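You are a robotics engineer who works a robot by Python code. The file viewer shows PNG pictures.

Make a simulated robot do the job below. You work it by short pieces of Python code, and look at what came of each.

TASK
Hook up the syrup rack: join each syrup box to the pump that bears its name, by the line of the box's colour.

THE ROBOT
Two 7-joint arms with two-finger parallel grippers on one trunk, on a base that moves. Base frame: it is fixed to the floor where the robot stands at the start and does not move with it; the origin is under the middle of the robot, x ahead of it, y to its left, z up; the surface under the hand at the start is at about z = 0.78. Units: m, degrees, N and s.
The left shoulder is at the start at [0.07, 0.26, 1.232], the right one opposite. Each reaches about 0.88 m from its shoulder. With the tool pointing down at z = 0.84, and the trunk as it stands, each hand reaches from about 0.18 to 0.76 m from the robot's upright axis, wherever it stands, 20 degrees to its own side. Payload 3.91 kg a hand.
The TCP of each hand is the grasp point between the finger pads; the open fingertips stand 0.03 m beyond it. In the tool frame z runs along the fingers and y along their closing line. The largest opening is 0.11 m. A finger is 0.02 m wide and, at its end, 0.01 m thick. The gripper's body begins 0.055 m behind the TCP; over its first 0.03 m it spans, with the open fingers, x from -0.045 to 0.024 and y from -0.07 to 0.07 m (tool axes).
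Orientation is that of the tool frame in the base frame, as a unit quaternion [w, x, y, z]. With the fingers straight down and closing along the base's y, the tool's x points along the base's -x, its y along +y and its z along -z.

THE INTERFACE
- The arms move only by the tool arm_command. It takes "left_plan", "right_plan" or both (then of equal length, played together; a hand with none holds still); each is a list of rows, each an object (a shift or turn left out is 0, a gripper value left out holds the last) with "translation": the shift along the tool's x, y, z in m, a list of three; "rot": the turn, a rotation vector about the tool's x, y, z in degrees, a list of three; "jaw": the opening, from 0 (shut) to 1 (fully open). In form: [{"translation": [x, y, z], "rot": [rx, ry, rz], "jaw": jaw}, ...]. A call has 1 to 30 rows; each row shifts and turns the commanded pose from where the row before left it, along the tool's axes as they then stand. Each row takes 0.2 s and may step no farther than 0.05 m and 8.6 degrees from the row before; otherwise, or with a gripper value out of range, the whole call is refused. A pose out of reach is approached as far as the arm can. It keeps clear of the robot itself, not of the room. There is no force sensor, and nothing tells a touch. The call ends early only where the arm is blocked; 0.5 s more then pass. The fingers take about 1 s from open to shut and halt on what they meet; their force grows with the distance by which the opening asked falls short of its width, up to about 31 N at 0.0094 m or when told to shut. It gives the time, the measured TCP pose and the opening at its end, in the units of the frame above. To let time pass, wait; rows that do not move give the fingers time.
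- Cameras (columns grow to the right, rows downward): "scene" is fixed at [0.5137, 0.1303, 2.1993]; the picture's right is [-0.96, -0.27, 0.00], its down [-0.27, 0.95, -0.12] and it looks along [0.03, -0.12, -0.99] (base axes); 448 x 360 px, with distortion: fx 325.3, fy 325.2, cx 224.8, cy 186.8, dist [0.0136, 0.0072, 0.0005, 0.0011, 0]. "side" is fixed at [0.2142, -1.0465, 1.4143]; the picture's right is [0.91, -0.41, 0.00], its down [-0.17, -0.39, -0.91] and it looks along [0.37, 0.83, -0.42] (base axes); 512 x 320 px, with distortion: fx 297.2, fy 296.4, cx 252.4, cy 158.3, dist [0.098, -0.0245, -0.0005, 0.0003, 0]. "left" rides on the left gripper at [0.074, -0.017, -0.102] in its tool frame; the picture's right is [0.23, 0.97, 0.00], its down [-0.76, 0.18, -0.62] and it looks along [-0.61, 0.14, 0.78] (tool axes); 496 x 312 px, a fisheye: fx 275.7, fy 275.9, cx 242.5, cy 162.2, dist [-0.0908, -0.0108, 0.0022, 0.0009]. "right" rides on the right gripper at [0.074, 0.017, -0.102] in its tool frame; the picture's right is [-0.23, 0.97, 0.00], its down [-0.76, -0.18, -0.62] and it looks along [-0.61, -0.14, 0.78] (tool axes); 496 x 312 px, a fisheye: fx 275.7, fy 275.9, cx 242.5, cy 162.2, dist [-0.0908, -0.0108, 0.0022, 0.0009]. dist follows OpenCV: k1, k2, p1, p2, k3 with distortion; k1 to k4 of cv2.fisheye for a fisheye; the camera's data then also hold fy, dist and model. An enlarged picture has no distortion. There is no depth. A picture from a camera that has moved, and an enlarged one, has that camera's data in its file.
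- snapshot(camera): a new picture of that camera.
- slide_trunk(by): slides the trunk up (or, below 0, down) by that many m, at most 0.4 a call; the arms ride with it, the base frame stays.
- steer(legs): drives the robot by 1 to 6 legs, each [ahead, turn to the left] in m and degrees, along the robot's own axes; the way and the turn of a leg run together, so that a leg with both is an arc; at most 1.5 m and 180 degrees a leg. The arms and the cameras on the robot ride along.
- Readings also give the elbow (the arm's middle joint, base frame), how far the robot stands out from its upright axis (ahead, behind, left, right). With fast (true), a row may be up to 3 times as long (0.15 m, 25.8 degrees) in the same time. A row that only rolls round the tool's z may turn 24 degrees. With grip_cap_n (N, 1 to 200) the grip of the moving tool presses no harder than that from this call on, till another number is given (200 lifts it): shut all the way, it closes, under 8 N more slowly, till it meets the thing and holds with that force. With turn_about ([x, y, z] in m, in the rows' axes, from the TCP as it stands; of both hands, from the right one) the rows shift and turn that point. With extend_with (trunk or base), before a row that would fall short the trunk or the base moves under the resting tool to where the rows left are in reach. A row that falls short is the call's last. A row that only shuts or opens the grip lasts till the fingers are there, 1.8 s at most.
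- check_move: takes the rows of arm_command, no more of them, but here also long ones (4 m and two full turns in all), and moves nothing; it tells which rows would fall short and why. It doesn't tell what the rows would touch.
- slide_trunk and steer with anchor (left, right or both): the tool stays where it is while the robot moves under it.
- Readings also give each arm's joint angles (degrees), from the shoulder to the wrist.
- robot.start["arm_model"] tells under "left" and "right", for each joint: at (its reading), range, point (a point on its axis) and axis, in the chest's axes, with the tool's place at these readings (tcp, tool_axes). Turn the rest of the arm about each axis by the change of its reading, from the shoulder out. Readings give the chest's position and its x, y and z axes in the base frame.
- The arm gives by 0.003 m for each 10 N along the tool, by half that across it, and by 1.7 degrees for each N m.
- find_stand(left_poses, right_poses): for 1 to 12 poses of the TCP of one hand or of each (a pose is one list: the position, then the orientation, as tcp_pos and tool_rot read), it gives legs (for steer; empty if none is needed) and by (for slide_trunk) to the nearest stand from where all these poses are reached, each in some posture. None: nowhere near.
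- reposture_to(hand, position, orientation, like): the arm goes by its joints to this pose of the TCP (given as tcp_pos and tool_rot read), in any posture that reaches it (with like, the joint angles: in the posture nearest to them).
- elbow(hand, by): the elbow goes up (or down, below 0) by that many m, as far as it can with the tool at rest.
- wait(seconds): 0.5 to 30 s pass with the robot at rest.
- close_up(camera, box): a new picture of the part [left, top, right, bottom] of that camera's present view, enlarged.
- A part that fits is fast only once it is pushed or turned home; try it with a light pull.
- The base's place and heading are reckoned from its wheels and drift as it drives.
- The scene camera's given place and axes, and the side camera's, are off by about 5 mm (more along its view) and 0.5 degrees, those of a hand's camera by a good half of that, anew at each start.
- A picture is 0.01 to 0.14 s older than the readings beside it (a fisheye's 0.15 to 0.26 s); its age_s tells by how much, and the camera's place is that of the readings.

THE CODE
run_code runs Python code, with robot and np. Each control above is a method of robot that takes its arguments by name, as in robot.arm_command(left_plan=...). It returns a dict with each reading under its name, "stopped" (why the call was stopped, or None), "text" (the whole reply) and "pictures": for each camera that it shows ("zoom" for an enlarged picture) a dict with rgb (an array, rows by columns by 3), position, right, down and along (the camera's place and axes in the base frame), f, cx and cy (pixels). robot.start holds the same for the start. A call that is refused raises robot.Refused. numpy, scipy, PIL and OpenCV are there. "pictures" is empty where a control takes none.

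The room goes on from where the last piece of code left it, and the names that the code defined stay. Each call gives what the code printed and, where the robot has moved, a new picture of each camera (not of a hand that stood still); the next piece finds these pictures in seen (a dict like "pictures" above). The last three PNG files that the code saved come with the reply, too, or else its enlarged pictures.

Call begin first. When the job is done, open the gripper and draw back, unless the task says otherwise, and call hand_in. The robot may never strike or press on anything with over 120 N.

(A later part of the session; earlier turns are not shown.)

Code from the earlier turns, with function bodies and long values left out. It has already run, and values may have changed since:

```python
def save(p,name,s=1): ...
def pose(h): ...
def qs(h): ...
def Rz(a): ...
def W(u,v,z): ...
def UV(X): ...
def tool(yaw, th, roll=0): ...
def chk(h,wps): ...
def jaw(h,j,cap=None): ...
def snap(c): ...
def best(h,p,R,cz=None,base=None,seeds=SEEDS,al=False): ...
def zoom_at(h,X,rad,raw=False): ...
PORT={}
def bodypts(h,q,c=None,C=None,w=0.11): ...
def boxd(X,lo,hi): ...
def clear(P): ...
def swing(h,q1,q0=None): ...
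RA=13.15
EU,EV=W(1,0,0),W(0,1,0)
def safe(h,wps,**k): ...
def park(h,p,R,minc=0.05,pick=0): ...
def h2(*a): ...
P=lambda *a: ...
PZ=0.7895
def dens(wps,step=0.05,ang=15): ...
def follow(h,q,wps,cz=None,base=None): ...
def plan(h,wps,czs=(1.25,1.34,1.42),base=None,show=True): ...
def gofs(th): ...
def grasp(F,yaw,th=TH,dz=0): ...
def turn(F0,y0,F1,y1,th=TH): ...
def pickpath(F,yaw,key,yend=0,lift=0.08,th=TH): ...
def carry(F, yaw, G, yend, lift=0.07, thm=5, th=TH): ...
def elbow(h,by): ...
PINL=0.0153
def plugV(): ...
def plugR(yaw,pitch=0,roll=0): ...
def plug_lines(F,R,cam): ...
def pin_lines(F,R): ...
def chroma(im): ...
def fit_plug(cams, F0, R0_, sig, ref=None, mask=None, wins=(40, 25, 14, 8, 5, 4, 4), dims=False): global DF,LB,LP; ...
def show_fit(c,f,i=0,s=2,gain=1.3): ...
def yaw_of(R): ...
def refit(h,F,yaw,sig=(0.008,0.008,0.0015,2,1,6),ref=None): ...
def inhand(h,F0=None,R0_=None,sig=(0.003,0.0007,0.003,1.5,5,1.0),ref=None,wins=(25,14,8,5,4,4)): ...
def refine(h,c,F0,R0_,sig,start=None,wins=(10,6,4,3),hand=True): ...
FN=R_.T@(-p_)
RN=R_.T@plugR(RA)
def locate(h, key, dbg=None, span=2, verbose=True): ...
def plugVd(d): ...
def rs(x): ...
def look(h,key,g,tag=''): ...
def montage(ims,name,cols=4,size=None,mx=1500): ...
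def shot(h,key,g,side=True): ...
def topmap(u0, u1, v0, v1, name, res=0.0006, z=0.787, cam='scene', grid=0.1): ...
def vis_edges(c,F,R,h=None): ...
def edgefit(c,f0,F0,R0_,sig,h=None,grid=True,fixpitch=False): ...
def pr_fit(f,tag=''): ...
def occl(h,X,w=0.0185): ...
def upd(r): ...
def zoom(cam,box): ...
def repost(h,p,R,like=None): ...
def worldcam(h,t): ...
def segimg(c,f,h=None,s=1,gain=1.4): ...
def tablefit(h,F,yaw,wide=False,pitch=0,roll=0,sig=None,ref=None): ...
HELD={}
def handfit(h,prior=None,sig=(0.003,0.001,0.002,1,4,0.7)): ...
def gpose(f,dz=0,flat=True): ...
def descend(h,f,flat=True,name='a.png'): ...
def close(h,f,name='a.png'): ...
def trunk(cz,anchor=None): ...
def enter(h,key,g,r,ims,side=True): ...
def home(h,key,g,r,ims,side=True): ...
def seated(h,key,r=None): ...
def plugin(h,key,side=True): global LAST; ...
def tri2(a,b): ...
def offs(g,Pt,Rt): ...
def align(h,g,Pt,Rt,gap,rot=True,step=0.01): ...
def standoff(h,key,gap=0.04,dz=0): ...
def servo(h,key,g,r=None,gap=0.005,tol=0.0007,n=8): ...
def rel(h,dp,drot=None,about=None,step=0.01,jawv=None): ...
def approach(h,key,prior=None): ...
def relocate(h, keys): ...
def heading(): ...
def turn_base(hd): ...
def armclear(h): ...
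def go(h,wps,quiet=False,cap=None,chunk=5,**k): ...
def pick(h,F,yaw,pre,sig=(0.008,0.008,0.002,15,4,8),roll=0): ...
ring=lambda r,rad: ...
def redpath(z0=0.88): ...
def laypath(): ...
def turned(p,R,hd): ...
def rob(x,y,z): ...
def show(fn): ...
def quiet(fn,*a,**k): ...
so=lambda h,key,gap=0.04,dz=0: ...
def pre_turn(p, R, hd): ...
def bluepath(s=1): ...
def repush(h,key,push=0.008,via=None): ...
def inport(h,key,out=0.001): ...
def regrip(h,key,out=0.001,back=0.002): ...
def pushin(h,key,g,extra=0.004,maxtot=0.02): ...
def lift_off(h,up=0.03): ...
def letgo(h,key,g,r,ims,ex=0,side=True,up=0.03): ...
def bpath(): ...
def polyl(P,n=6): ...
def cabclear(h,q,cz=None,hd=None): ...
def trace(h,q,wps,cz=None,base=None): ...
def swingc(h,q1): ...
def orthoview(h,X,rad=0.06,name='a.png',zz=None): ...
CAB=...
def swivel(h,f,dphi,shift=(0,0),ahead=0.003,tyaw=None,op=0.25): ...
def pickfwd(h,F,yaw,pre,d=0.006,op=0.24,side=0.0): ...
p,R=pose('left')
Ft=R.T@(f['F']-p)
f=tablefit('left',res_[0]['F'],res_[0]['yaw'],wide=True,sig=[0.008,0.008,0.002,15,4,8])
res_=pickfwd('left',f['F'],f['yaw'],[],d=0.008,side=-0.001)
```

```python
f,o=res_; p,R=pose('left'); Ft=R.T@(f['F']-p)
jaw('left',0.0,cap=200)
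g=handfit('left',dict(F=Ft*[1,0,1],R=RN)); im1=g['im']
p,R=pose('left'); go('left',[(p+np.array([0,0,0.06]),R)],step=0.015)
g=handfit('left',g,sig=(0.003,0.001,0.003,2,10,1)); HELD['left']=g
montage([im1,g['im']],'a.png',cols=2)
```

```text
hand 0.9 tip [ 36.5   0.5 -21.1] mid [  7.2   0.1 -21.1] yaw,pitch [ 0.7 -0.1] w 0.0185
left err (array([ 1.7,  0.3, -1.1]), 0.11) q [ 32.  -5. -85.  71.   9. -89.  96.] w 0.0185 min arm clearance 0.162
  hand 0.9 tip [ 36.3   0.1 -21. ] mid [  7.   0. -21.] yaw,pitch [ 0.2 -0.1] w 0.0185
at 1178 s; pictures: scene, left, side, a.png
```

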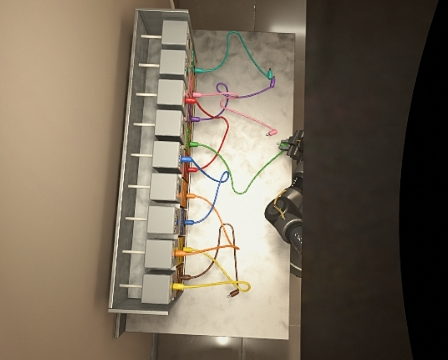

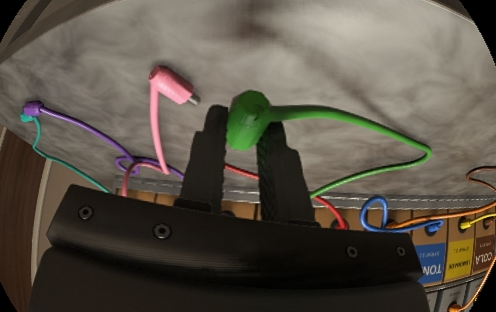

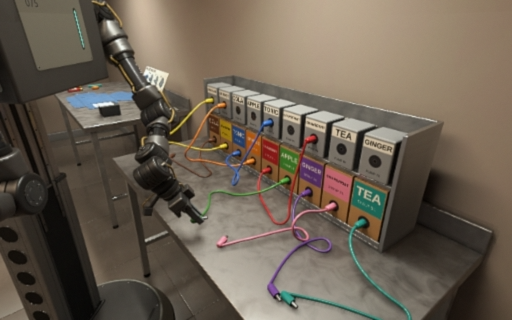

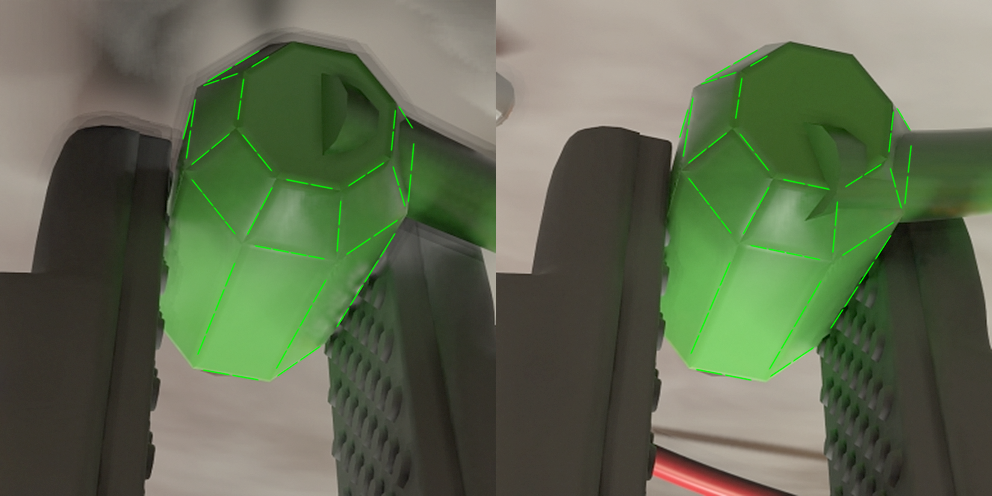

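```python
r=safe('left',[(W(0.40,-0.31,0.97),tool(-28,38))],step=0.025)
r=turn_base(-15)
p,R=pose('left'); print(UV(p))
w=[(W(0.53,-0.13,1.06),tool(-8,38)),so('left',('p',3),0.06)]
trace('left',qs('left'),[(p,R)]+w+[so('left',('p',3),-0.02)])
r=safe('left',w,step=0.025)
relocate('left',[('p',2),('p',5),('p',3)])
HELD['left']=handfit('left',HELD['left'],sig=(0.003,0.001,0.003,1,8,0.7))
z=zoom('side',[170,90,330,240]); save(z,'b.png',2)
show(plugin); show(enter); show(approach)
```

```text
left err (array([-1.2,  1.4,  0.2]), 0.17) q [ 36.  14. -78. 100.   5. -96.  85.] w 0.0185 min arm clearance 0.191
steer None [0.0031, 0.0001, -15.5] -15.2
[ 0.4626 -0.199   0.9709]
  1 [ 0.53 -0.13  1.06] 10 [  33.   20.  -57.  114.    5. -105.   70.] 0.201 lines 0.086
  2 [ 0.6  -0.12  1.08] 8 [  31.   14.  -39.  105.    2. -107.   62.] 0.129 lines 0.047
  3 [ 0.68 -0.12  1.08] 8 [ 36.  12. -32.  92.   5. -98.  50.] 0.051 lines 0.038
left err (array([-2.1, -0.2, -1.2]), 0.25) q [  33.   16.  -45.  106.   12. -107.   57.] w 0.0185 min arm clearance 0.132
too few ports 1
  hand 0.92 tip [ 36.    0.5 -20.9] mid [  6.7   0.1 -20.8] yaw,pitch [ 0.7 -0.2] w 0.0185
plugin ['approach + NULL', 'h, key', 'CALL', 'a_', 'a_', 'to L1', 'False', 'a_', 'UNPACK_SEQUENCE', 'g, r', 'ims', 'offs + NULL', 'g', 'BUILD_LIST', 'r', 'LIST_EXTEND', 'INTRINSIC_LIST_TO_TUPLE', 'CALL_FUNCTION_EX', 'UNPACK_SEQUENCE', 'o, a', 'np', 'abs + NULL|self', 'o', '1', 'None', 'BINARY_SLICE', 'CALL', 'max + NULL|self', 'CALL', '0.0012', '<', 'ok', 'ok', 'TO_BOOL', 'to L2', 'enter + NULL', 'h, key', 'g, r', 'ims, side', 'CALL', 'UNPACK_SEQUENCE', 'ok, r', 'ok', 'TO_BOOL', 'to L3', 'home + NULL', 'h, key', 'g, r', 'ims, side', 'CALL', 'UNPACK_SEQUENCE', 'ok, r', 'ex', 'ok', 'TO_BOOL', 'to L4', 'letgo + NULL', 'h, key', 'g, r',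 'ims', 'ex', 'side', 'CALL', 'g, r', 'ims', 'BUILD_TUPLE', 'LAST', 'montage + NULL', 'ims', "'a.png'", '375', "('size',)", 'CALL_KW', 'print + NULL', "'ok'", 'ok', 'CALL', 'ok', 'RETURN_VALUE']
enter ['offs + NULL', 'g', 'BUILD_LIST', 'r', 'LIST_EXTEND', 'INTRINSIC_LIST_TO_TUPLE', 'CALL_FUNCTION_EX', 'UNPACK_SEQUENCE', 'o, a', 'rel + NULL', 'h, r', '1', 'BINARY_SUBSCR', 'np', 'array + NULL|self', '0.005', 'o', '0', 'BINARY_SUBSCR', '-', '-0.7', 'o', '1', 'BINARY_SUBSCR', '*', '-0.7', 'o', '2', 'BINARY_SUBSCR', '*', 'BUILD_LIST', 'CALL', '@', '0.003', "('step',)", 'CALL_KW', 'look + NULL', 'h, key', 'g', "'  entered'", 'CALL', 'r', 'handfit + NULL', 'h, g', 'CALL', 'g2, ims', 'append + NULL|self', 'g2', "'im'", 'BINARY_SUBSCR', 'CALL', 'offs + NULL', 'g2', 'BUILD_LIST', 'r', 'LIST_EXTEND', 'INTRINSIC_LIST_TO_TUPLE', 'CALL_FUNCTION_EX', 'UNPACK_SEQUENCE', 'o, a', 'print + NULL', "'  by new fit'", 'o', '1000', '*', 'round + NULL|self', '1', 'CALL', 'a', 'round + NULL|self', '1', 'CALL', 'CALL', 'side', 'TO_BOOL', 'to L1', 'ims', 'append + NULL|self', 'zoom_at + NULL', "'side'", 'PORT', 'key', 'BINARY_SUBSCR', '0.01', 'EU', '*', '-', '0.025', 'CALL', "'rgb'", 'BINARY_SUBSCR', 'None', 'None', 'BUILD_SLICE', '96', '416', 'BUILD_SLICE', 'BUILD_TUPLE', 'BINARY_SUBSCR', 'CALL', 'offs + NULL', 'g', 'BUILD_LIST', 'r', 'LIST_EXTEND', 'INTRINSIC_LIST_TO_TUPLE', 'CALL_FUNCTION_EX', '0', 'BINARY_SUBSCR', '0', 'BINARY_SUBSCR', '0.002', '>', 'COPY', 'TO_BOOL', 'to L2', 'o', '0', 'BINARY_SUBSCR', '0.001', '>', 'COPY', 'TO_BOOL', 'to L2', 'np', 'abs + NULL|self', 'a', 'CALL', 'max + NULL|self', 'CALL', '3', '<', 'ok', 'ok, r', 'BUILD_TUPLE', 'RETURN_VALUE']
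approach ['BUILD_LIST', 'ims', 'handfit + NULL', 'h, prior', 'COPY', 'TO_BOOL', 'to L1', 'HELD', 'get + NULL|self', 'h', 'CALL', 'CALL', 'g, ims', 'append + NULL|self', 'g', "'im'", 'BINARY_SUBSCR', 'CALL', 'BUILD_LIST', 'dbg', 'locate + NULL', 'h, key', 'dbg', 'CALL', 'r', 'r', 'to L2', 'print + NULL', "'no ports'", 'CALL', 'None', 'offs + NULL', 'g', 'BUILD_LIST', 'r', 'LIST_EXTEND', 'INTRINSIC_LIST_TO_TUPLE', 'CALL_FUNCTION_EX', 'UNPACK_SEQUENCE', 'o, a', 'print + NULL', "'start'", 'o', '1000', '*', 'round + NULL|self', '1', 'CALL', 'a', 'round + NULL|self', '1', 'CALL', 'qs + NULL', 'h', 'CALL', 'round + NULL|self', 'CALL', 'CALL', 'np', 'abs + NULL|self', 'o', '1', 'None', 'BINARY_SLICE', 'CALL', 'max + NULL|self', 'CALL', '0.012', 'bool(>)', 'to L3', 'np', 'abs + NULL|self', 'a', 'CALL', 'max + NULL|self', 'CALL', '12', 'bool(>)', 'to L4', 'print + NULL', "'large offset'", 'CALL', 'montage + NULL', 'ims, dbg', '+', "'a.png'", '400', "('size',)", 'CALL_KW', 'None', 'robot', 'check_move', '()', 'BUILD_MAP', 'h', "'_plan'", '+', "'translation'", 'r', '1', 'BINARY_SUBSCR', 'None', 'None', 'BUILD_SLICE', '0', 'BUILD_TUPLE', 'BINARY_SUBSCR', '0.033', 'o', '0', 'BINARY_SUBSCR', '-', '*', '6', '/', 'GET_ITER', 'x', 'SWAP', 'BUILD_LIST', 'SWAP', 'GET_ITER', 'to L6', 'x', 'float + NULL', 'x', 'CALL', 'LIST_APPEND', 'to L5', 'END_FOR', 'SWAP', 'x', 'BUILD_MAP', 'BUILD_LIST', '6', '*', 'BUILD_MAP', 'DICT_MERGE', 'CALL_FUNCTION_EX', "'text'", 'BINARY_SUBSCR', 't', "'short'", 't', 'CONTAINS_OP', 'to L7', 'print + NULL', 't', 'CALL', 'None', 'align + NULL', 'h, g', 'BUILD_LIST', 'r', 'LIST_EXTEND', '0.016', 'LIST_APPEND', 'INTRINSIC_LIST_TO_TUPLE', 'CALL_FUNCTION_EX', 'handfit + NULL', 'h, g', 'CALL', 'g2, ims', 'append + NULL|self', 'g2', "'im'", 'BINARY_SUBSCR', 'CALL', 'dict +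 NULL', 'g', "'F'", 'BINARY_SUBSCR', 'g2', "'F'", 'BINARY_SUBSCR', '+', '2', '/', 'g2', "'R'", 'BINARY_SUBSCR', "('F', 'R')", 'CALL_KW', 'g, g', 'HELD', 'h', 'STORE_SUBSCR', 'look + NULL', 'h, key', 'g', "'  at'", 'CALL', 'r', 'offs + NULL', 'g', 'BUILD_LIST', 'r', 'LIST_EXTEND', 'INTRINSIC_LIST_TO_TUPLE', 'CALL_FUNCTION_EX', 'UNPACK_SEQUENCE', 'o, a', 'align + NULL', 'h, g', 'BUILD_LIST', 'r', 'LIST_EXTEND', '0.006', 'LIST_APPEND', 'INTRINSIC_LIST_TO_TUPLE', 'np', 'abs + NULL|self', 'a', 'CALL', 'max + NULL|self', 'CALL', '0.7', '>', '0.004', "('rot', 'step')", 'BUILD_CONST_KEY_MAP', 'CALL_FUNCTION_EX', 'servo + NULL', 'h, key', 'g', 'CALL', 'UNPACK_SEQUENCE', 'ok, r', 'g, r', 'ims', 'BUILD_TUPLE', 'RETURN_VALUE', 'SWAP', 'SWAP', 'x', 'RERAISE']
at 1185 s; pictures: scene, right, left, side, b.png
```

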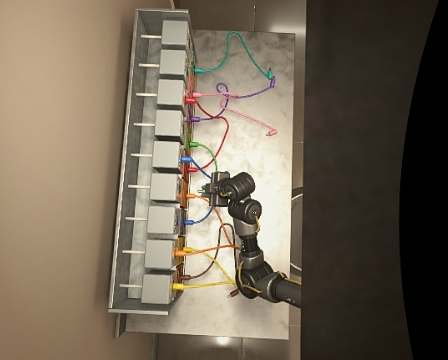

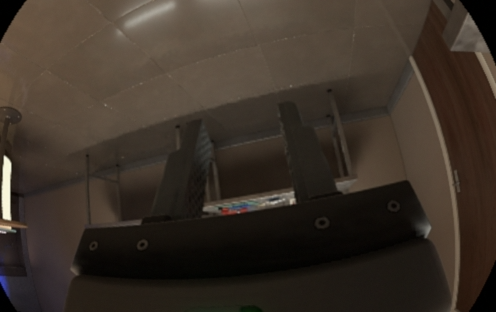

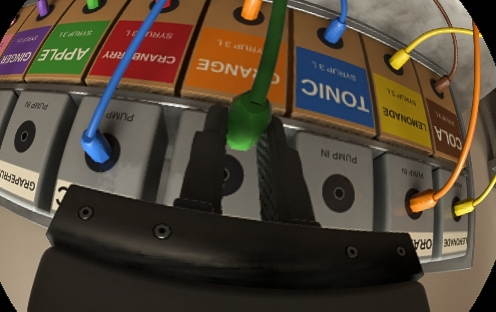

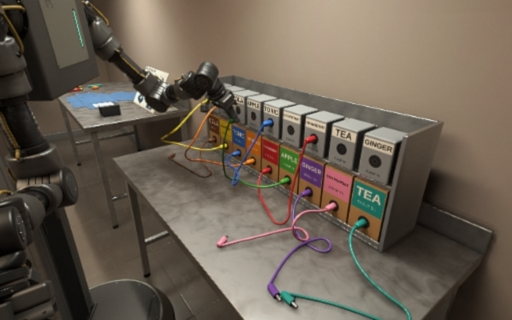

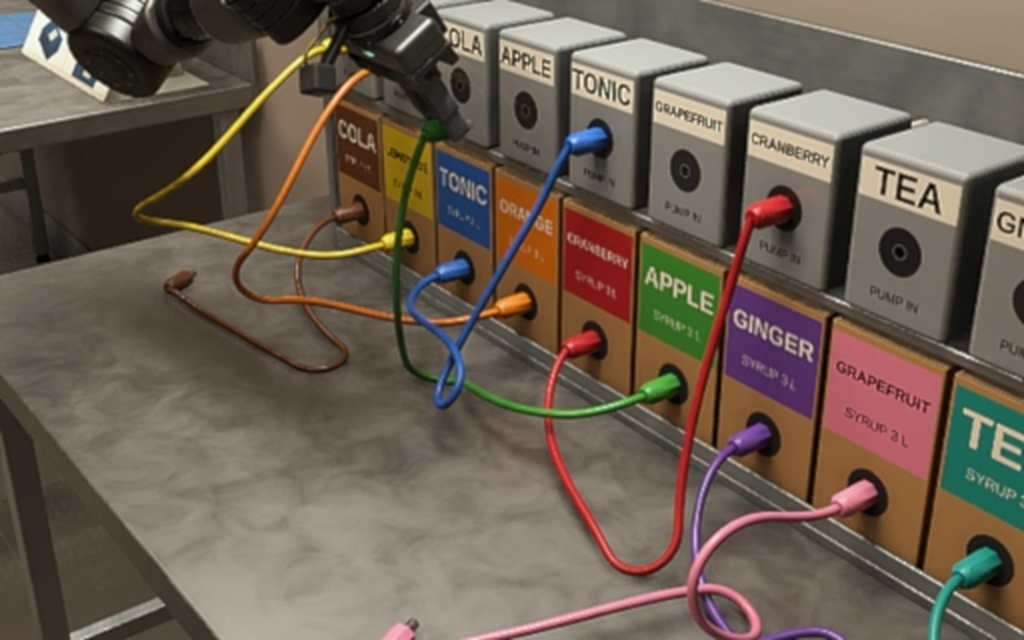

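```python
def stage1(h,key):
    a_=approach(h,key)
    if a_ is None: return None
    g,r,ims=a_
    o,a=offs(g,*r)
    if np.abs(o[1:]).max()>0.0012: print('not aligned'); return None
    tipx=(RN.T@g['F'])[0]; room=PINL+0.0043+(RN.T@(g['F']-FN))[0]   # depth at which the fingers meet the face
    print('  fingers meet face at depth %.1f'%(room*1000))
    ok,r=enter(h,key,g,r,ims,True)
    if not ok: montage(ims,'a.png',size=375); return None
    for i in range(4):
        o,a=offs(g,*r)
        if o[0]>room-0.0022: break
        rel(h,r[1][:,0]*min(0.004,room-0.0005-o[0]),step=0.003); g=handfit(h,g); r=look(h,key,g,'  part')
    jaw(h,0.38,cap=200)
    rel(h,-r[1][:,0]*0.004,step=0.004)
    Pt,Rt,f,o,im=inport(h,key,out=PINL-o[0]); ims.append(im)
    montage(ims,'a.png',size=375)
    return -o[0]
r=safe('left',[so('left',('p',3),0.04)],step=0.02)
out=stage1('left',('p',3)); print(out)
```

```text
left err (array([1.8, 1. , 0.1]), 0.09) q [  34.   16.  -42.  102.   12. -105.   54.] w 0.0185 min arm clearance 0.109
  hand 0.91 tip [ 36.2   0.4 -20.9] mid [  6.9   0.1 -20.9] yaw,pitch [ 0.6 -0.1] w 0.0185
  locate [(1, 94, [2.9, -1.9, 1.8]), (2, 120, [4.9, -0.4, 1.5]), (3, 49, [7.5, 0.5, 0.9]), (4, 84, [9.1, 0.5, 0.6])] -> [7.5 0.5 0.9] [0.07 0.02 0.67]
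start [-45.4   0.9  -0.8] [-0.1  0.1] [  34.   16.  -42.  102.   12. -105.   54.]
  hand 0.9 tip [ 36.3   0.5 -20.9] mid [  7.    0.2 -20.9] yaw,pitch [ 0.6 -0.1] w 0.0185
  at tip offset mm [-11.8   0.6   1.6] ang [0.3 0.2]
  at tip offset mm [-5.9 -0.   0. ] ang [0.3 0.2]
  fingers meet face at depth 11.9
  entered tip offset mm [3.1 0.1 0. ] ang [0.3 0.1]
  hand 0.89 tip [ 36.2   0.5 -21. ] mid [  6.9   0.2 -20.9] yaw,pitch [ 0.6 -0.1] w 0.0185
  by new fit [ 3.1  0.1 -0. ] [0.3 0. ]
  hand 0.93 tip [ 36.2   0.4 -21. ] mid [  6.9   0.2 -20.9] yaw,pitch [ 0.6 -0.1] w 0.0185
  part tip offset mm [ 7.2  0.1 -0. ] ang [ 0.3 -0.2]
  hand 0.95 tip [ 36.3   0.5 -21. ] mid [  7.    0.2 -20.9] yaw,pitch [ 0.6 -0.1] w 0.0185
  part tip offset mm [10.   0.1 -0.1] ang [ 0.3 -0.6]
  in port: face mm [-4.5 -0.   0.1] ang [0.45 0.43 0.35] fit 1.02
0.004503698881994031
at 1193 s; pictures: scene, left, side, a.png
```

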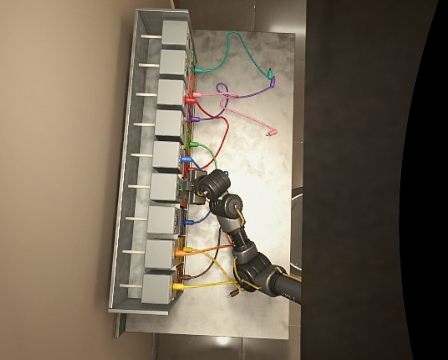

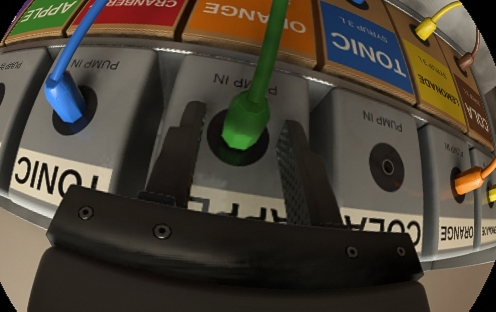

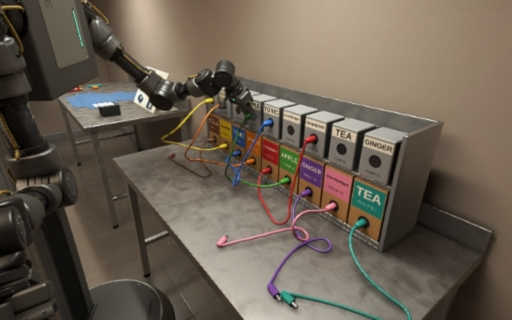

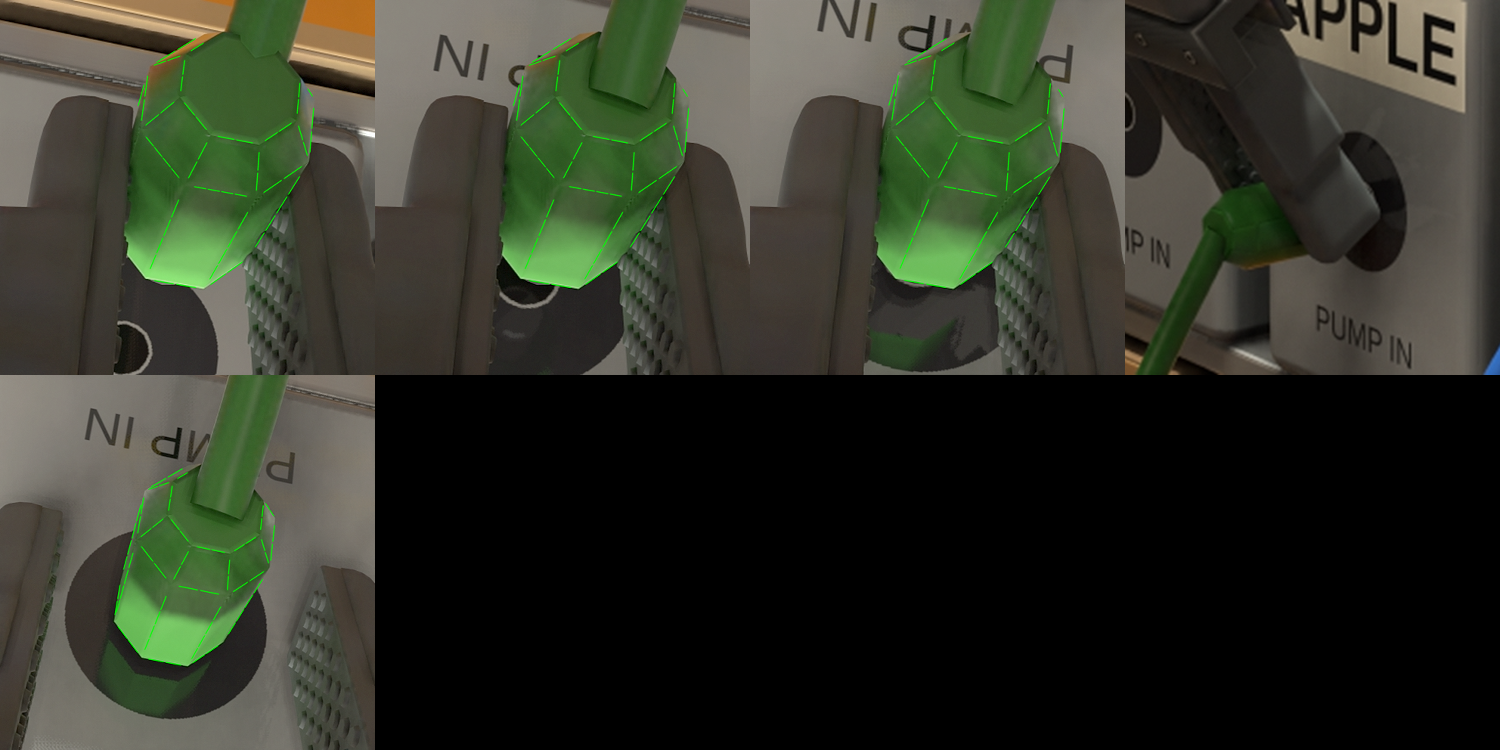

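```python
def stage2(h,key,out):
    g,ims=regrip(h,key,out=out,back=0.003)
    if g is None: montage(ims,'a.png',size=375); return None
    jaw(h,0.0,cap=200)
    g=handfit(h,g,sig=(0.003,0.001,0.003,6,5,1)); g=handfit(h,g); r=look(h,key,g,'  gripped'); d=offs(g,*r)[0][0]; d0=d; tot=0
    for i in range(7):
        rr=rel(h,r[1][:,0]*0.003,step=0.003); tot+=0.003
        g=handfit(h,g); r=look(h,key,g,'  +%.0f'%(tot*1000)); dn=offs(g,*r)[0][0]; lag=d0+tot-dn
        stop=rr['stopped'] or lag>0.0105 or (dn>0.0146 and dn-d<0.0008 and lag>0.005); d=dn
        if stop: break
    ims=[ims[-1],g['im']]
    ax=r[1][:,0]
    jaw(h,0.38,cap=200); rel(h,-ax*0.009,step=0.004); inport(h,key)
    jaw(h,0.0,cap=3); rel(h,-ax*0.008,step=0.0025); jaw(h,0.38,cap=200)
    lift_off(h); print('  after light pull:'); o=inport(h,key)[3]
    ims.append(seated(h,key)[0]); ims.append(zoom_at('side',PORT[key]-0.015*EU,0.025)['rgb'][:,96:416])
    montage(ims,'a.png',size=375)
    return o
o=stage2('left',('p',3),out)
```

```text
in port: face mm [-4.6 -0.   0.2] ang [0.4  0.4  0.34] fit 1.02
  to go mm [ 9.4 -0.4 -6.2] deg [-0.1  0.3 -0.3]
  in port: face mm [-4.4  0.   0.1] ang [0.47 0.5  0.29] fit 1.0
  to go mm [ 4.   0.3 -3. ] deg [-0.2 -0.1 -0.4]
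  in port: face mm [-4.8 -0.   0.2] ang [0.33 0.57 0.46] fit 1.05
  to go mm [ 1.4  0.8 -1.9] deg [ 0.1 -0.1  0. ]
  hand 0.92 tip [ 50.    0.1 -22.2] mid [ 20.7   0.2 -22. ] yaw,pitch [-0.2 -0.4] w 0.0181
  hand 0.95 tip [ 50.2   0.1 -22.2] mid [ 20.9   0.2 -22. ] yaw,pitch [-0.2 -0.4] w 0.0181
  gripped tip offset mm [10.6  0.1 -0. ] ang [-0.1 -0.7]
  hand 0.95 tip [ 50.3   0.  -22.3] mid [ 21.    0.2 -22.1] yaw,pitch [-0.2 -0.4] w 0.0181
  +3 tip offset mm [10.7  0.1 -0.1] ang [-0.1 -0.7]
  hand 0.95 tip [ 50.2   0.1 -22.3] mid [ 20.9   0.2 -22.1] yaw,pitch [-0.2 -0.4] w 0.0181
  +6 tip offset mm [10.8  0.  -0.1] ang [-0.  -1.2]
  hand 0.94 tip [ 50.4   0.1 -22.3] mid [ 21.1   0.2 -22.1] yaw,pitch [-0.2 -0.4] w 0.0181
  +9 tip offset mm [14.8  0.1 -0.1] ang [-0.2 -1.1]
  hand 0.94 tip [ 50.3   0.1 -22.3] mid [ 21.    0.2 -22.1] yaw,pitch [-0.2 -0.4] w 0.0181
  +12 tip offset mm [15.7  0.  -0.2] ang [-0.2 -1.2]
  hand 0.94 tip [ 50.5   0.1 -22.4] mid [ 21.2   0.2 -22.2] yaw,pitch [-0.2 -0.4] w 0.0181
  +15 tip offset mm [15.8  0.1 -0.3] ang [-0.1 -1.4]
  in port: face mm [0.3 0.1 0.1] ang [0.47 0.9  0.13] fit 1.03
  after light pull:
  in port: face mm [-0.1  0.1 -0.3] ang [-0.03 -0.22  0.18] fit 1.05
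  seated ('p', 3) face offset mm [-0.33  0.05 -0.14] ang [ 0.04 -0.17  0.15] 1.05
at 1207 s; pictures: scene, left, side, a.png
```

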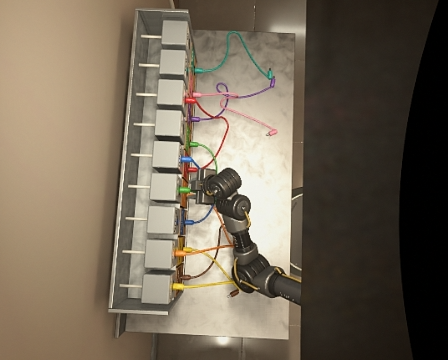

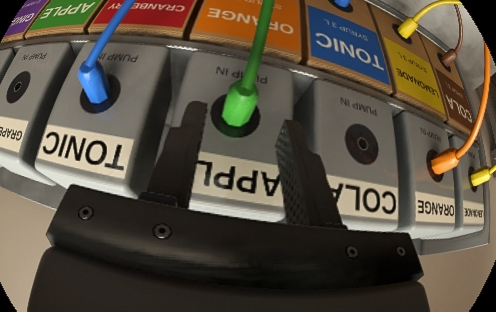

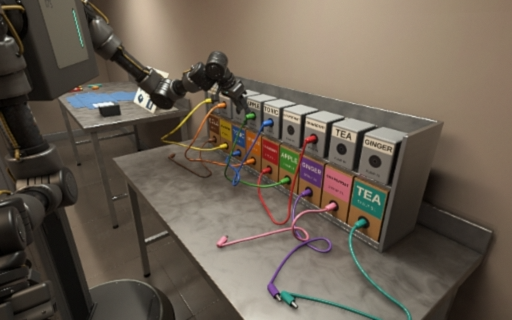

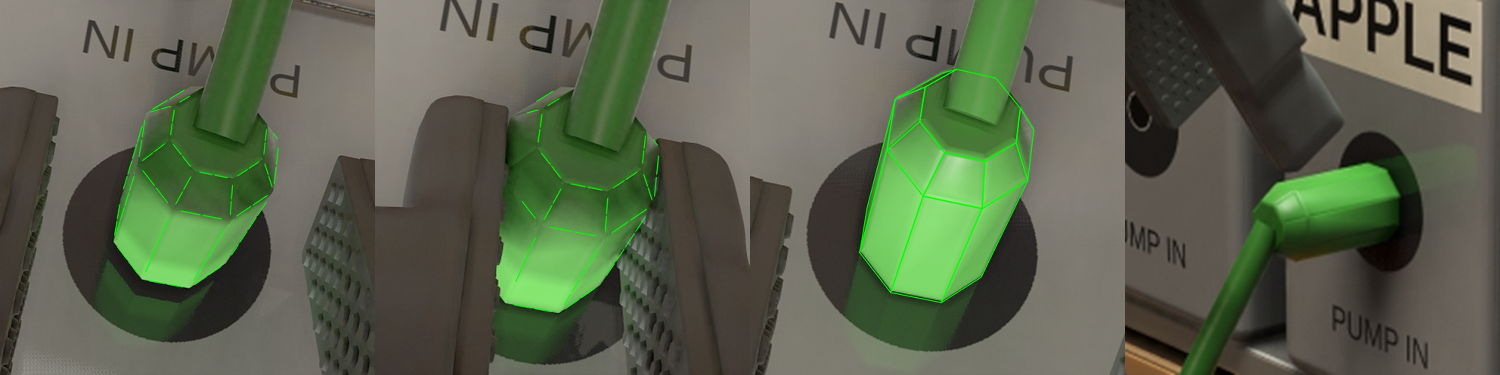

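```python
def above(key,dz=0.035,back=0.015):
    R=tool(0,33); return (PORT[key]-R@FN-back*EU+np.array([0,0,dz]),R)
print('p4',end=''); inport('left',('p',4))
p,R=pose('left')
w=[(p-0.03*EU,tool(0,38)),(above(('p',2),back=0.04)[0],tool(0,38)),above(('p',1),back=0.02),above(('p',1),0,0)]
trace('left',qs('left'),[(p,R)]+w); print(chk('left',w))
for hd in (0,10):
    S=best('left',*w[-1],base=(0,0,hd),al=True); print(hd,[(int(s[0]),np.round(s[1])) for s in S[:3]])
```

```text
p4  in port: face mm [-0.1 -0.3 -0.2] ang [-1.29 -0.56  0.39] fit 1.0
  1 [ 0.61 -0.12  1.11] 7 [  37.   18.  -46.  107.    6. -108.   62.] 0.097 lines 0.05
  2 [ 0.62 -0.01  1.11] 7 [  23.   24.  -26.  119.    3. -107.   50.] 0.097 lines 0.055
  3 [0.64 0.1  1.11] 7 [  14.   18.    0.  122.   10. -107.   20.] 0.093 lines 0.029
  4 [0.66 0.1  1.08] 7 [ 13.  18.  -1. 115.  15. -99.  16.] 0.062 lines 0.045
every row is in reach
0 [(20, array([ 27.,  11., -22., 101.,  19., -95.,  15.])), (10, array([ 81.,  32., -96.,  96., -70., -41., 162.]))]
10 [(25, array([ 33.,   2., -26.,  90.,   4., -90.,  24.])), (19, array([ 81.,  18., -96.,  83., -65., -37., 152.]))]
at 1207 s; pictures: scene, side, 2415_zoom.png, 2416_zoom.png, 2417_zoom.png
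```

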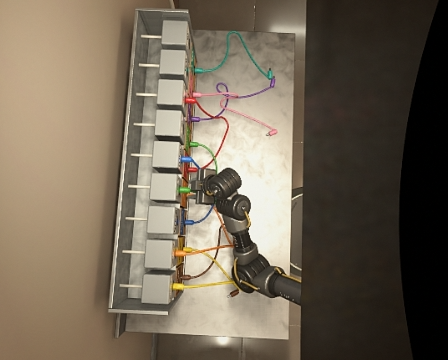

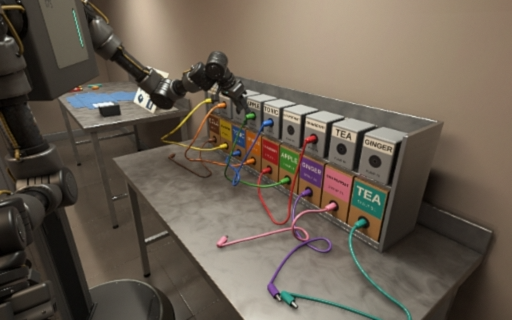

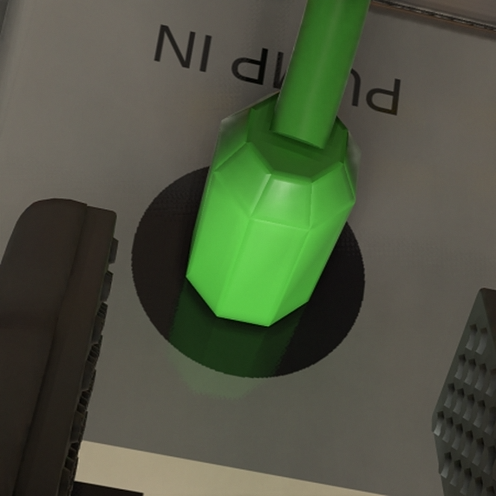

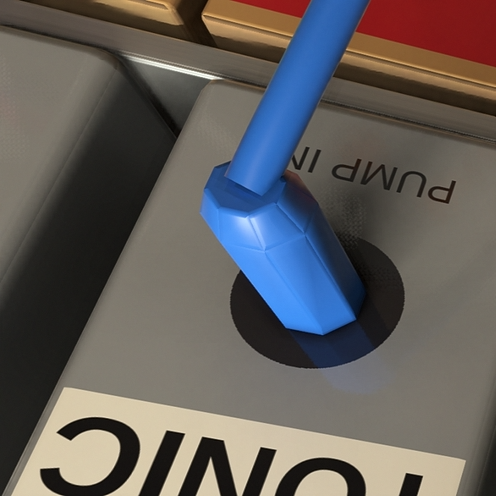

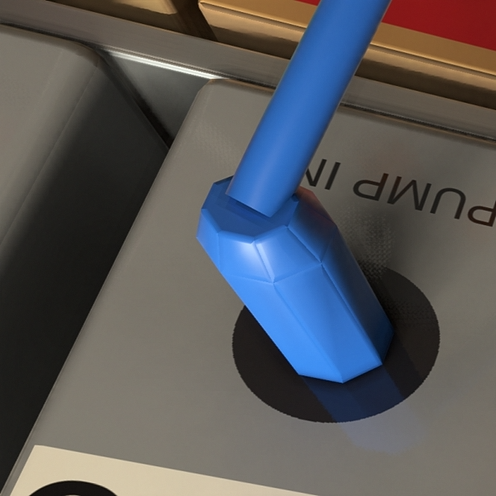

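```python
r=safe('left',w[:3],step=0.025)
print('p0',end=''); inport('left',('p',0))
print('p1',end=''); o=inport('left',('p',1))[3]
if o[0]<-0.0007: o=stage2('left',('p',1),-o[0])
```

```text
left err (array([ 1.8, -1.9, -0.6]), 0.46) q [  16.   26.  -10.  122.   27. -108.   15.] w 0.0414 min arm clearance 0.092
p0  in port: face mm [ 0.1  0.8 -0.5] ang [-2.18 -0.68 -0.65] fit 1.04
p1  in port: face mm [-0.9 -0.1 -0.1] ang [ 0.85 -0.25  0.19] fit 1.07
  in port: face mm [-0.9 -0.1 -0.1] ang [ 0.88 -0.26  0.17] fit 1.07
  to go mm [ 5.7  2.  37.7] deg [-0.6 -0.4 -0.7]
  in port: face mm [-0.9 -0.   0. ] ang [ 0.8  -0.95  0.18] fit 1.05
  to go mm [ 4.  -0.5 20.2] deg [ 0.   0.1 -0. ]
  in port: face mm [-0.7 -0.  -0.1] ang [ 0.6  -1.29  0.06] fit 1.06
  to go mm [ 0.2 -0.8  1.4] deg [-0.1  0.2 -0.1]
  hand 0.97 tip [ 45.8   0.1 -17.9] mid [ 16.5   0.1 -18.4] yaw,pitch [-0.   1.1] w 0.0182
  hand 0.97 tip [ 45.8   0.1 -17.9] mid [ 16.5   0.1 -18.4] yaw,pitch [-0.   1.1] w 0.0182
  gripped tip offset mm [14.8 -0.1  0.2] ang [0.5 1.2]
  hand 0.94 tip [ 45.7   0.1 -17.8] mid [ 16.4   0.1 -18.4] yaw,pitch [-0.  1.] w 0.0182
  +3 tip offset mm [14.7 -0.2  0.1] ang [0.5 0.6]
  hand 0.95 tip [ 45.6   0.1 -17.8] mid [ 16.3   0.1 -18.3] yaw,pitch [-0.  1.] w 0.0182
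  +6 tip offset mm [15.1 -0.1  0.1] ang [0.5 0.5]
  in port: face mm [ 0.  -0.1 -0. ] ang [ 0.82 -0.65  0.33] fit 1.02
  after light pull:
  in port: face mm [-1.  -0.1  0.1] ang [ 1.44 -0.98  0.46] fit 1.06
  seated ('p', 1) face offset mm [-0.6  -0.11 -0.1 ] ang [ 0.42 -1.04  0.38] 1.05
at 1222 s; pictures: scene, left, side, a.png
```

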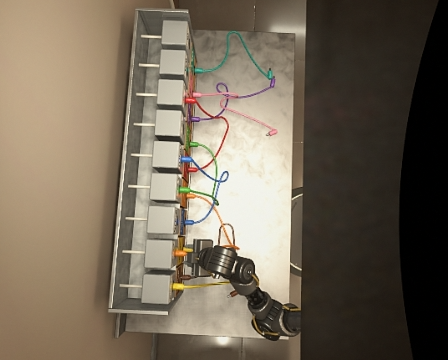

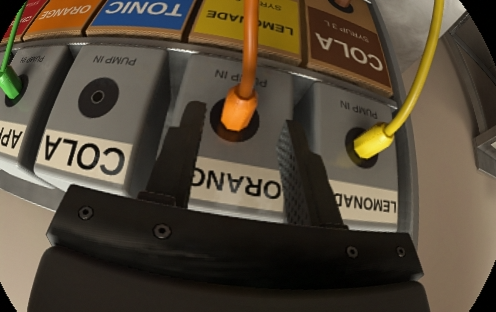

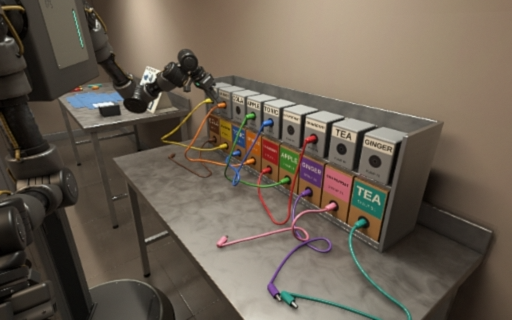

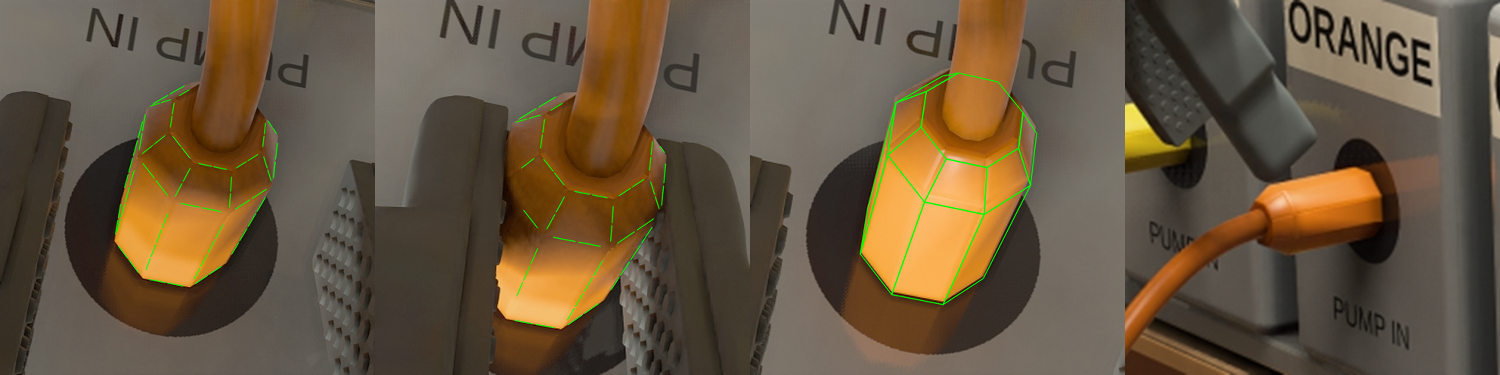

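```python
def finalpush(h,key,out=0.001,n=3):
    g,ims=regrip(h,key,out=out,back=0.003)
    if g is None: montage(ims,'a.png',size=375); return None
    jaw(h,0.0,cap=200)
    g=handfit(h,g,sig=(0.003,0.001,0.003,6,5,1)); r=look(h,key,g,'  gripped'); ax=r[1][:,0]
    for i in range(n):
        if rel(h,ax*0.003,step=0.003)['stopped']: break
    r=look(h,key,g,'  pushed')
    jaw(h,0.38,cap=200); rel(h,-ax*0.009,step=0.004); lift_off(h)
    print('  final:'); return inport(h,key)[3]
o=finalpush('left',('p',1))
p,R=pose('left')
r=safe('left',[(p-0.03*EU+np.array([0,0,0.01]),tool(0,40)),(W(0.52,-0.1,1.13),tool(-25,42))],step=0.025)
topmap(0.25,0.75,-0.1,0.5,'a.png',res=0.0005)
```

```text
in port: face mm [-0.7 -0.1 -0.1] ang [ 0.38 -1.09  0.34] fit 1.06
  to go mm [-5.7 -0.8 36.4] deg [0.2 0.4 0.2]
  in port: face mm [-0.3 -0.1 -0.2] ang [ 0.19 -1.37  0.36] fit 1.04
  to go mm [-2.8  0.1 18.1] deg [ 0.2 -0.1  0.1]
  in port: face mm [-0.7 -0.1 -0.1] ang [ 0.55 -1.29  0.43] fit 1.05
  to go mm [ 0.6 -0.2 -2.1] deg [ 0.2 -0.1  0.2]
  hand 0.94 tip [ 46.8  -0.1 -20.7] mid [ 17.5   0.1 -21.4] yaw,pitch [-0.4  1.5] w 0.0184
  gripped tip offset mm [15.  -0.1  0.1] ang [-0.2  1.1]
  pushed tip offset mm [15.5 -0.3 -0. ] ang [-0.  -0.1]
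  final:
  in port: face mm [-0.3 -0.   0.2] ang [1.47 0.54 0.15] fit 1.04
left err (array([ 1. , -1. , -0.2]), 0.54) q [  24.   21.  -42.  130.    3. -105.   45.] w 0.0427 min arm clearance 0.162
at 1234 s; pictures: scene, left, side, a.png
```

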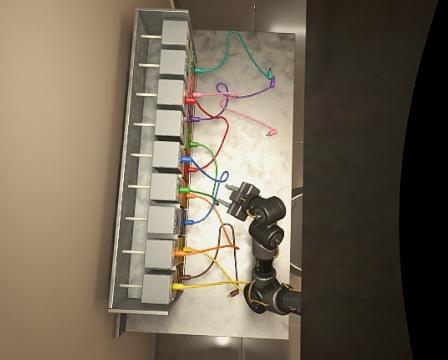

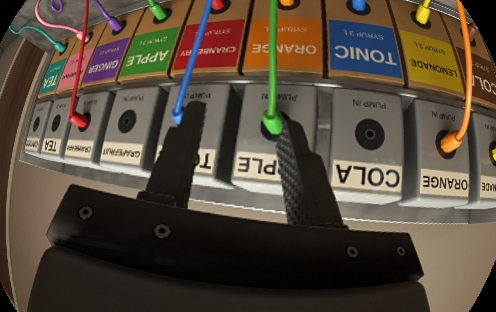

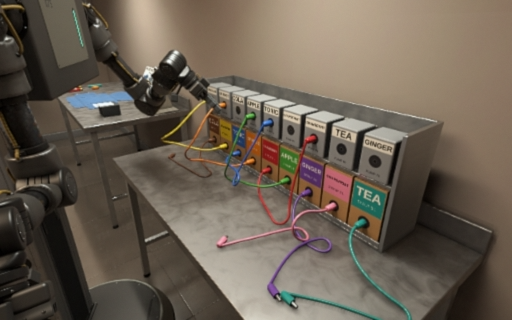

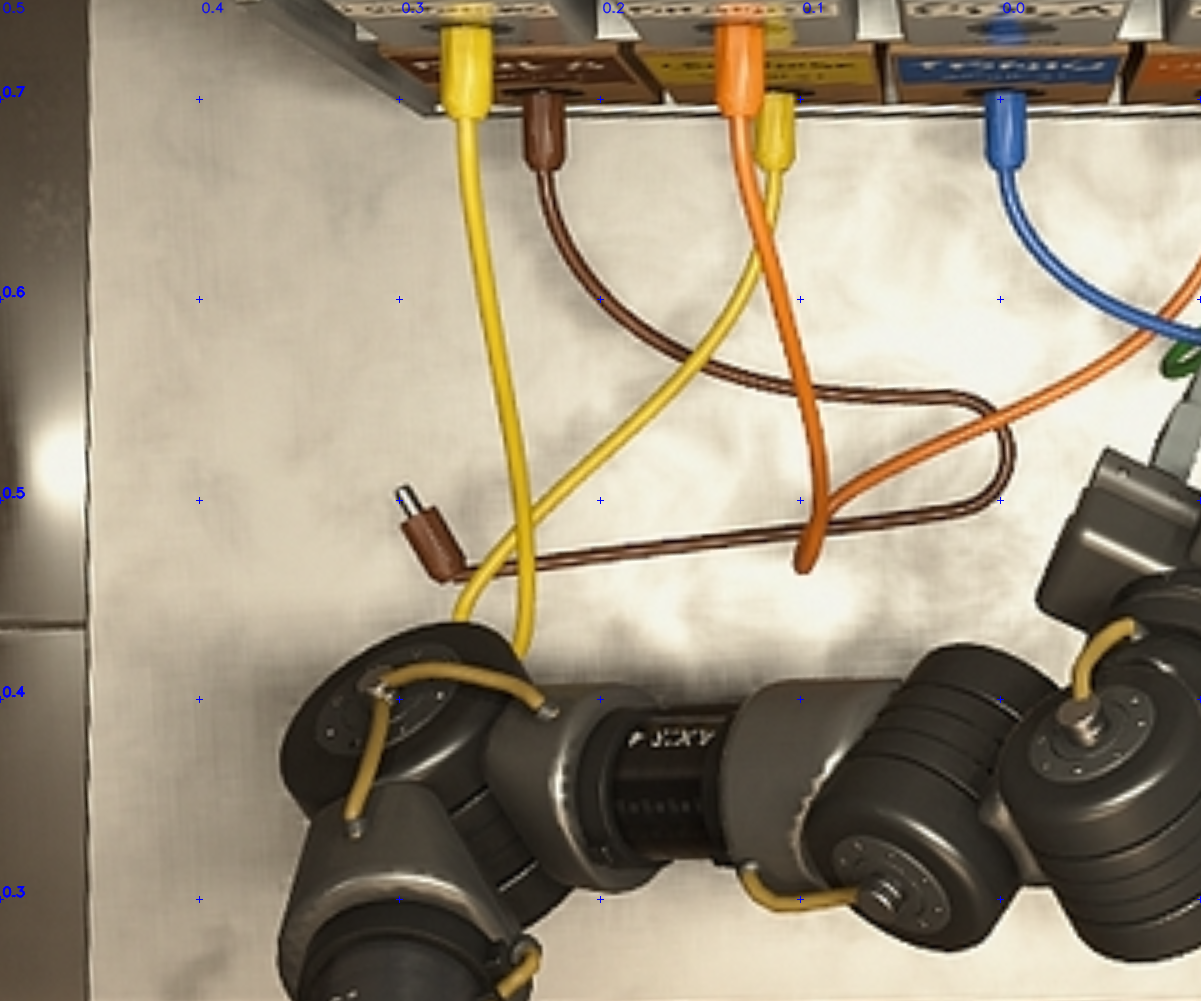

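```python
CAB=np.vstack([CAB,polyl([(0.69,-0.12,1.056),(0.65,-0.12,1.056),(0.59,-0.10,0.93),(0.57,-0.1,0.85)]),polyl([(0.475,0.085,0.87),(0.5,0.06,0.84),(0.58,-0.07,0.835)])])
HELD['left']=dict(F=FN,R=RN)
def axv(y): return Rz(RA+y)@np.array([1.,0,0])
def revg(F,y,dz=0): return grasp(np.array(F)-0.028*axv(y),y-180,dz=dz)
Fb=W(0.493,0.284,PZ); yb=30; F2=W(0.425,0.385,PZ); y2=40
w=[(W(0.50,0.33,1.0),tool(-140,33)),revg(Fb,yb,0.05),revg(Fb,yb),revg(F2,y2,0.003),revg(F2,y2,0.08)]
for hd in (-15,-5):
    S=best('left',*w[0],base=(0,0,hd),al=True); print(hd,[(int(s[0]),np.round(s[1])) for s in S[:2]]); trace('left',S[0][1],w,1.415,(0,0,hd))
w3=[grasp(F2,y2,dz=0.05),grasp(F2,y2),grasp(F2,y2,dz=0.06),(W(0.35,0.33,0.9),tool(10,30)),(W(0.34,0.2,0.93),tool(-30,28)),(W(0.36,0.03,0.96),tool(-45,30)),(W(0.48,-0.03,1.02),tool(-25,36)),so('left',('p',2),0.06),so('left',('p',2),-0.02)]
for hd in (0,12,22):
    S=best('left',*w3[0],base=(0,0,hd),al=True); print(hd,[(int(s[0]),np.round(s[1])) for s in S[:2]]); trace('left',S[0][1],w3,1.415,(0,0,hd))
```

```text
-15 [(23, array([  72.,   81., -110.,   91.,  -61.,   29.,  -15.])), (12, array([ 91.,  34., 135.,  90.,  65.,  28.,  39.]))]
  1 [0.49 0.28 0.86] 23 [  53.   61. -107.   71.  -50.   28.  -23.] 0.038 lines 0.014
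  2 [0.49 0.28 0.81] 23 [  47.   54. -107.   59.  -47.   33.  -26.] 0.037 lines 0.014
  3 [0.43 0.39 0.81] 23 [ 29.  67. -95.  65. -37.  33. -25.] 0.037 lines 0.038
  4 [0.43 0.39 0.89] 23 [ 35.  79. -95.  83. -42.  28. -22.] 0.037 lines 0.091
-5 [(23, array([  82.,   65., -118.,   85.,  -61.,   32.,  -13.])), (12, array([ 90.,  21., 135.,  83.,  69.,  28.,  49.]))]
  1 [0.49 0.28 0.86] 23 [  61.   47. -114.   63.  -54.   32.  -25.] 0.038 lines 0.014
  2 [0.49 0.28 0.81] 23 [  55.   39. -114.   47.  -53.   37.  -30.] 0.036 lines 0.014
  3 [0.43 0.39 0.81] 23 [  45.   56. -106.   59.  -46.   33.  -28.] 0.036 lines 0.035
  4 [0.43 0.39 0.89] 23 [  55.   67. -107.   78.  -51.   27.  -23.] 0.036 lines 0.091
0 [(33, array([ -7.,  55., -52., 111.,  19., -75.,  99.])), (15, array([  60.,   49., -132.,  110.,  -44.,  -69., -157.]))]
  1 [0.4  0.37 0.81] 33 [ -3.  51. -58. 100.  19. -68. 102.] 0.304 lines 0.035
  2 [0.4  0.37 0.87] 32 [ -7.  56. -51. 112.  18. -76.  99.] 0.304 lines 0.035
  3 [0.35 0.33 0.9 ] 20 [-10.  63. -65. 124.  38. -62.  67.] 0.304 lines 0.043
  4 [0.34 0.2  0.93] 13 [  3.  59. -68. 131.   7. -61.  57.] 0.304 lines 0.033
  5 [0.36 0.03 0.96] 12 [  56.   29. -106.  128.  -51.  -68.  131.] 0.197 lines 0.033
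  6 [ 0.48 -0.03  1.02] -1 [  68.   18. -105.  120.  -75.  -63.  169.] 0 lines 0.066
12 [(38, array([  4.,  44., -52., 106.,  17., -76.,  84.])), (12, array([  65.,   36., -132.,  104.,  -49.,  -63., -160.]))]
  1 [0.4  0.37 0.81] 39 [  7.  42. -59.  95.  15. -69.  90.] 0.304 lines 0.036
  2 [0.4  0.37 0.87] 37 [  3.  44. -51. 107.  17. -77.  82.] 0.304 lines 0.036
  3 [0.35 0.33 0.9 ] 23 [  9.  58. -69. 121.   8. -66.  82.] 0.304 lines 0.043
  4 [0.34 0.2  0.93] 17 [ 24.  51. -74. 127. -27. -61.  81.] 0.304 lines 0.033
  5 [0.36 0.03 0.96] 17 [  56.   21. -101.  120.  -52.  -61.  120.] 0.262 lines 0.033
  6 [ 0.48 -0.03  1.02] 16 [ 68.   7. -98. 104. -68. -57. 152.] 0.22 lines 0.066
  7 [ 0.59 -0.01  1.08] 1 [ 78.   1. -93.  83. -80. -44. 171.] 0.136 lines 0.05
  8 [ 0.67 -0.01  1.08] 1 [ 75.  -1. -84.  62. -68. -44. 143.] 0.058 lines 0.038
22 [(39, array([ 17.,  38., -60., 100.,   0., -76.,  92.])), (10, array([  70.,   23., -136.,   97.,  -48.,  -56., -162.]))]
  1 [0.4  0.37 0.81] 40 [ 17.  35. -66.  89.   8. -68.  90.] 0.304 lines 0.035
  2 [0.4  0.37 0.87] 38 [ 16.  38. -58. 102.  -0. -77.  91.] 0.304 lines 0.035
  3 [0.35 0.33 0.9 ] 28 [ 19.  50. -67. 116. -16. -66.  91.] 0.304 lines 0.043
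  4 [0.34 0.2  0.93] 23 [ 43.  41. -90. 121. -36. -56.  92.] 0.304 lines 0.033
  5 [0.36 0.03 0.96] 23 [  59.   13. -103.  113.  -49.  -54.  113.] 0.294 lines 0.033
  6 [ 0.48 -0.03  1.02] 22 [ 67.  -1. -96.  96. -60. -54. 136.] 0.229 lines 0.066
  7 [ 0.59 -0.01  1.08] 10 [ 76. -10. -90.  70. -74. -45. 154.] 0.136 lines 0.05
  8 [ 0.67 -0.01  1.08] 9 [ 63. -14. -58.  49. -52. -63. 100.] 0.058 lines 0.038
at 1234 s; pictures: none, as the robot has not moved
```

```python
def revg(F,y,dz=0,th=28): return grasp(np.array(F)-0.028*axv(y),y-180,th,dz=dz)
print([UV(revg(Fb,yb,0,th)[0]) for th in (33,28)])
r=safe('left',[(W(0.47,-0.17,1.04),tool(-40,30))])
tp,tR=W(0.47,-0.18,1.12),tool(-55,33)
S=best('left',tp,tR,al=True); qo=[s[1] for s in S if s[1][2]<-70 and s[1][4]<0][0]; print(np.round(qo),swingc('left',qo))
if swingc('left',qo).min()>0.07:
    repost('left',tp,tR,like=[float(x) for x in qo])
    p,R=pose('left')
    w=[(W(0.47,0.05,1.1),tool(-90,30)),(W(0.44,0.27,1.08),tool(-135,28)),(W(0.48,0.32,0.97),tool(-148,28)),revg(Fb,yb,0.05)]
    trace('left',qs('left'),[(p,R)]+w+[revg(Fb,yb),revg(F2,y2,0.003)]); print(chk('left',w))
```

```text
[array([0.4936, 0.2843, 0.8109]), array([0.4921, 0.2835, 0.8114])]
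left err (array([-1.9,  1. ,  0.6]), 0.36) q [ 15.   6. -38. 116.   7. -98.  21.] w 0.0427 min arm clearance 0.211
[  95.   17. -111.  122.  -62.  -38.  162.] [0.136 0.211 0.097]
repost None (array([-1.1,  1. , -0.5]), 0.21) [  93.   18. -108.  122.  -64.  -38.  161.]
  1 [0.47 0.05 1.1 ] 8 [  82.   69. -102.  135.  -46.  -16.   85.] 0.185 lines 0.087
  2 [0.44 0.27 1.08] 8 [ 27.  93. -53. 122. -61.  17.  11.] 0.161 lines 0.077
  3 [0.48 0.32 0.97] 8 [  65.   80. -106.   95.  -58.   19.  -18.] 0.089 lines 0.042
  4 [0.49 0.28 0.86] 8 [  51.   64. -104.   77.  -48.   21.  -21.] 0.049 lines 0.019
  5 [0.49 0.28 0.81] 8 [  45.   58. -104.   65.  -44.   24.  -24.] 0.049 lines 0.019
  6 [0.42 0.38 0.81] 8 [ 25.  70. -91.  71. -35.  25. -23.] 0.049 lines 0.04
every row is in reach
at 1239 s; pictures: scene, left, side
```

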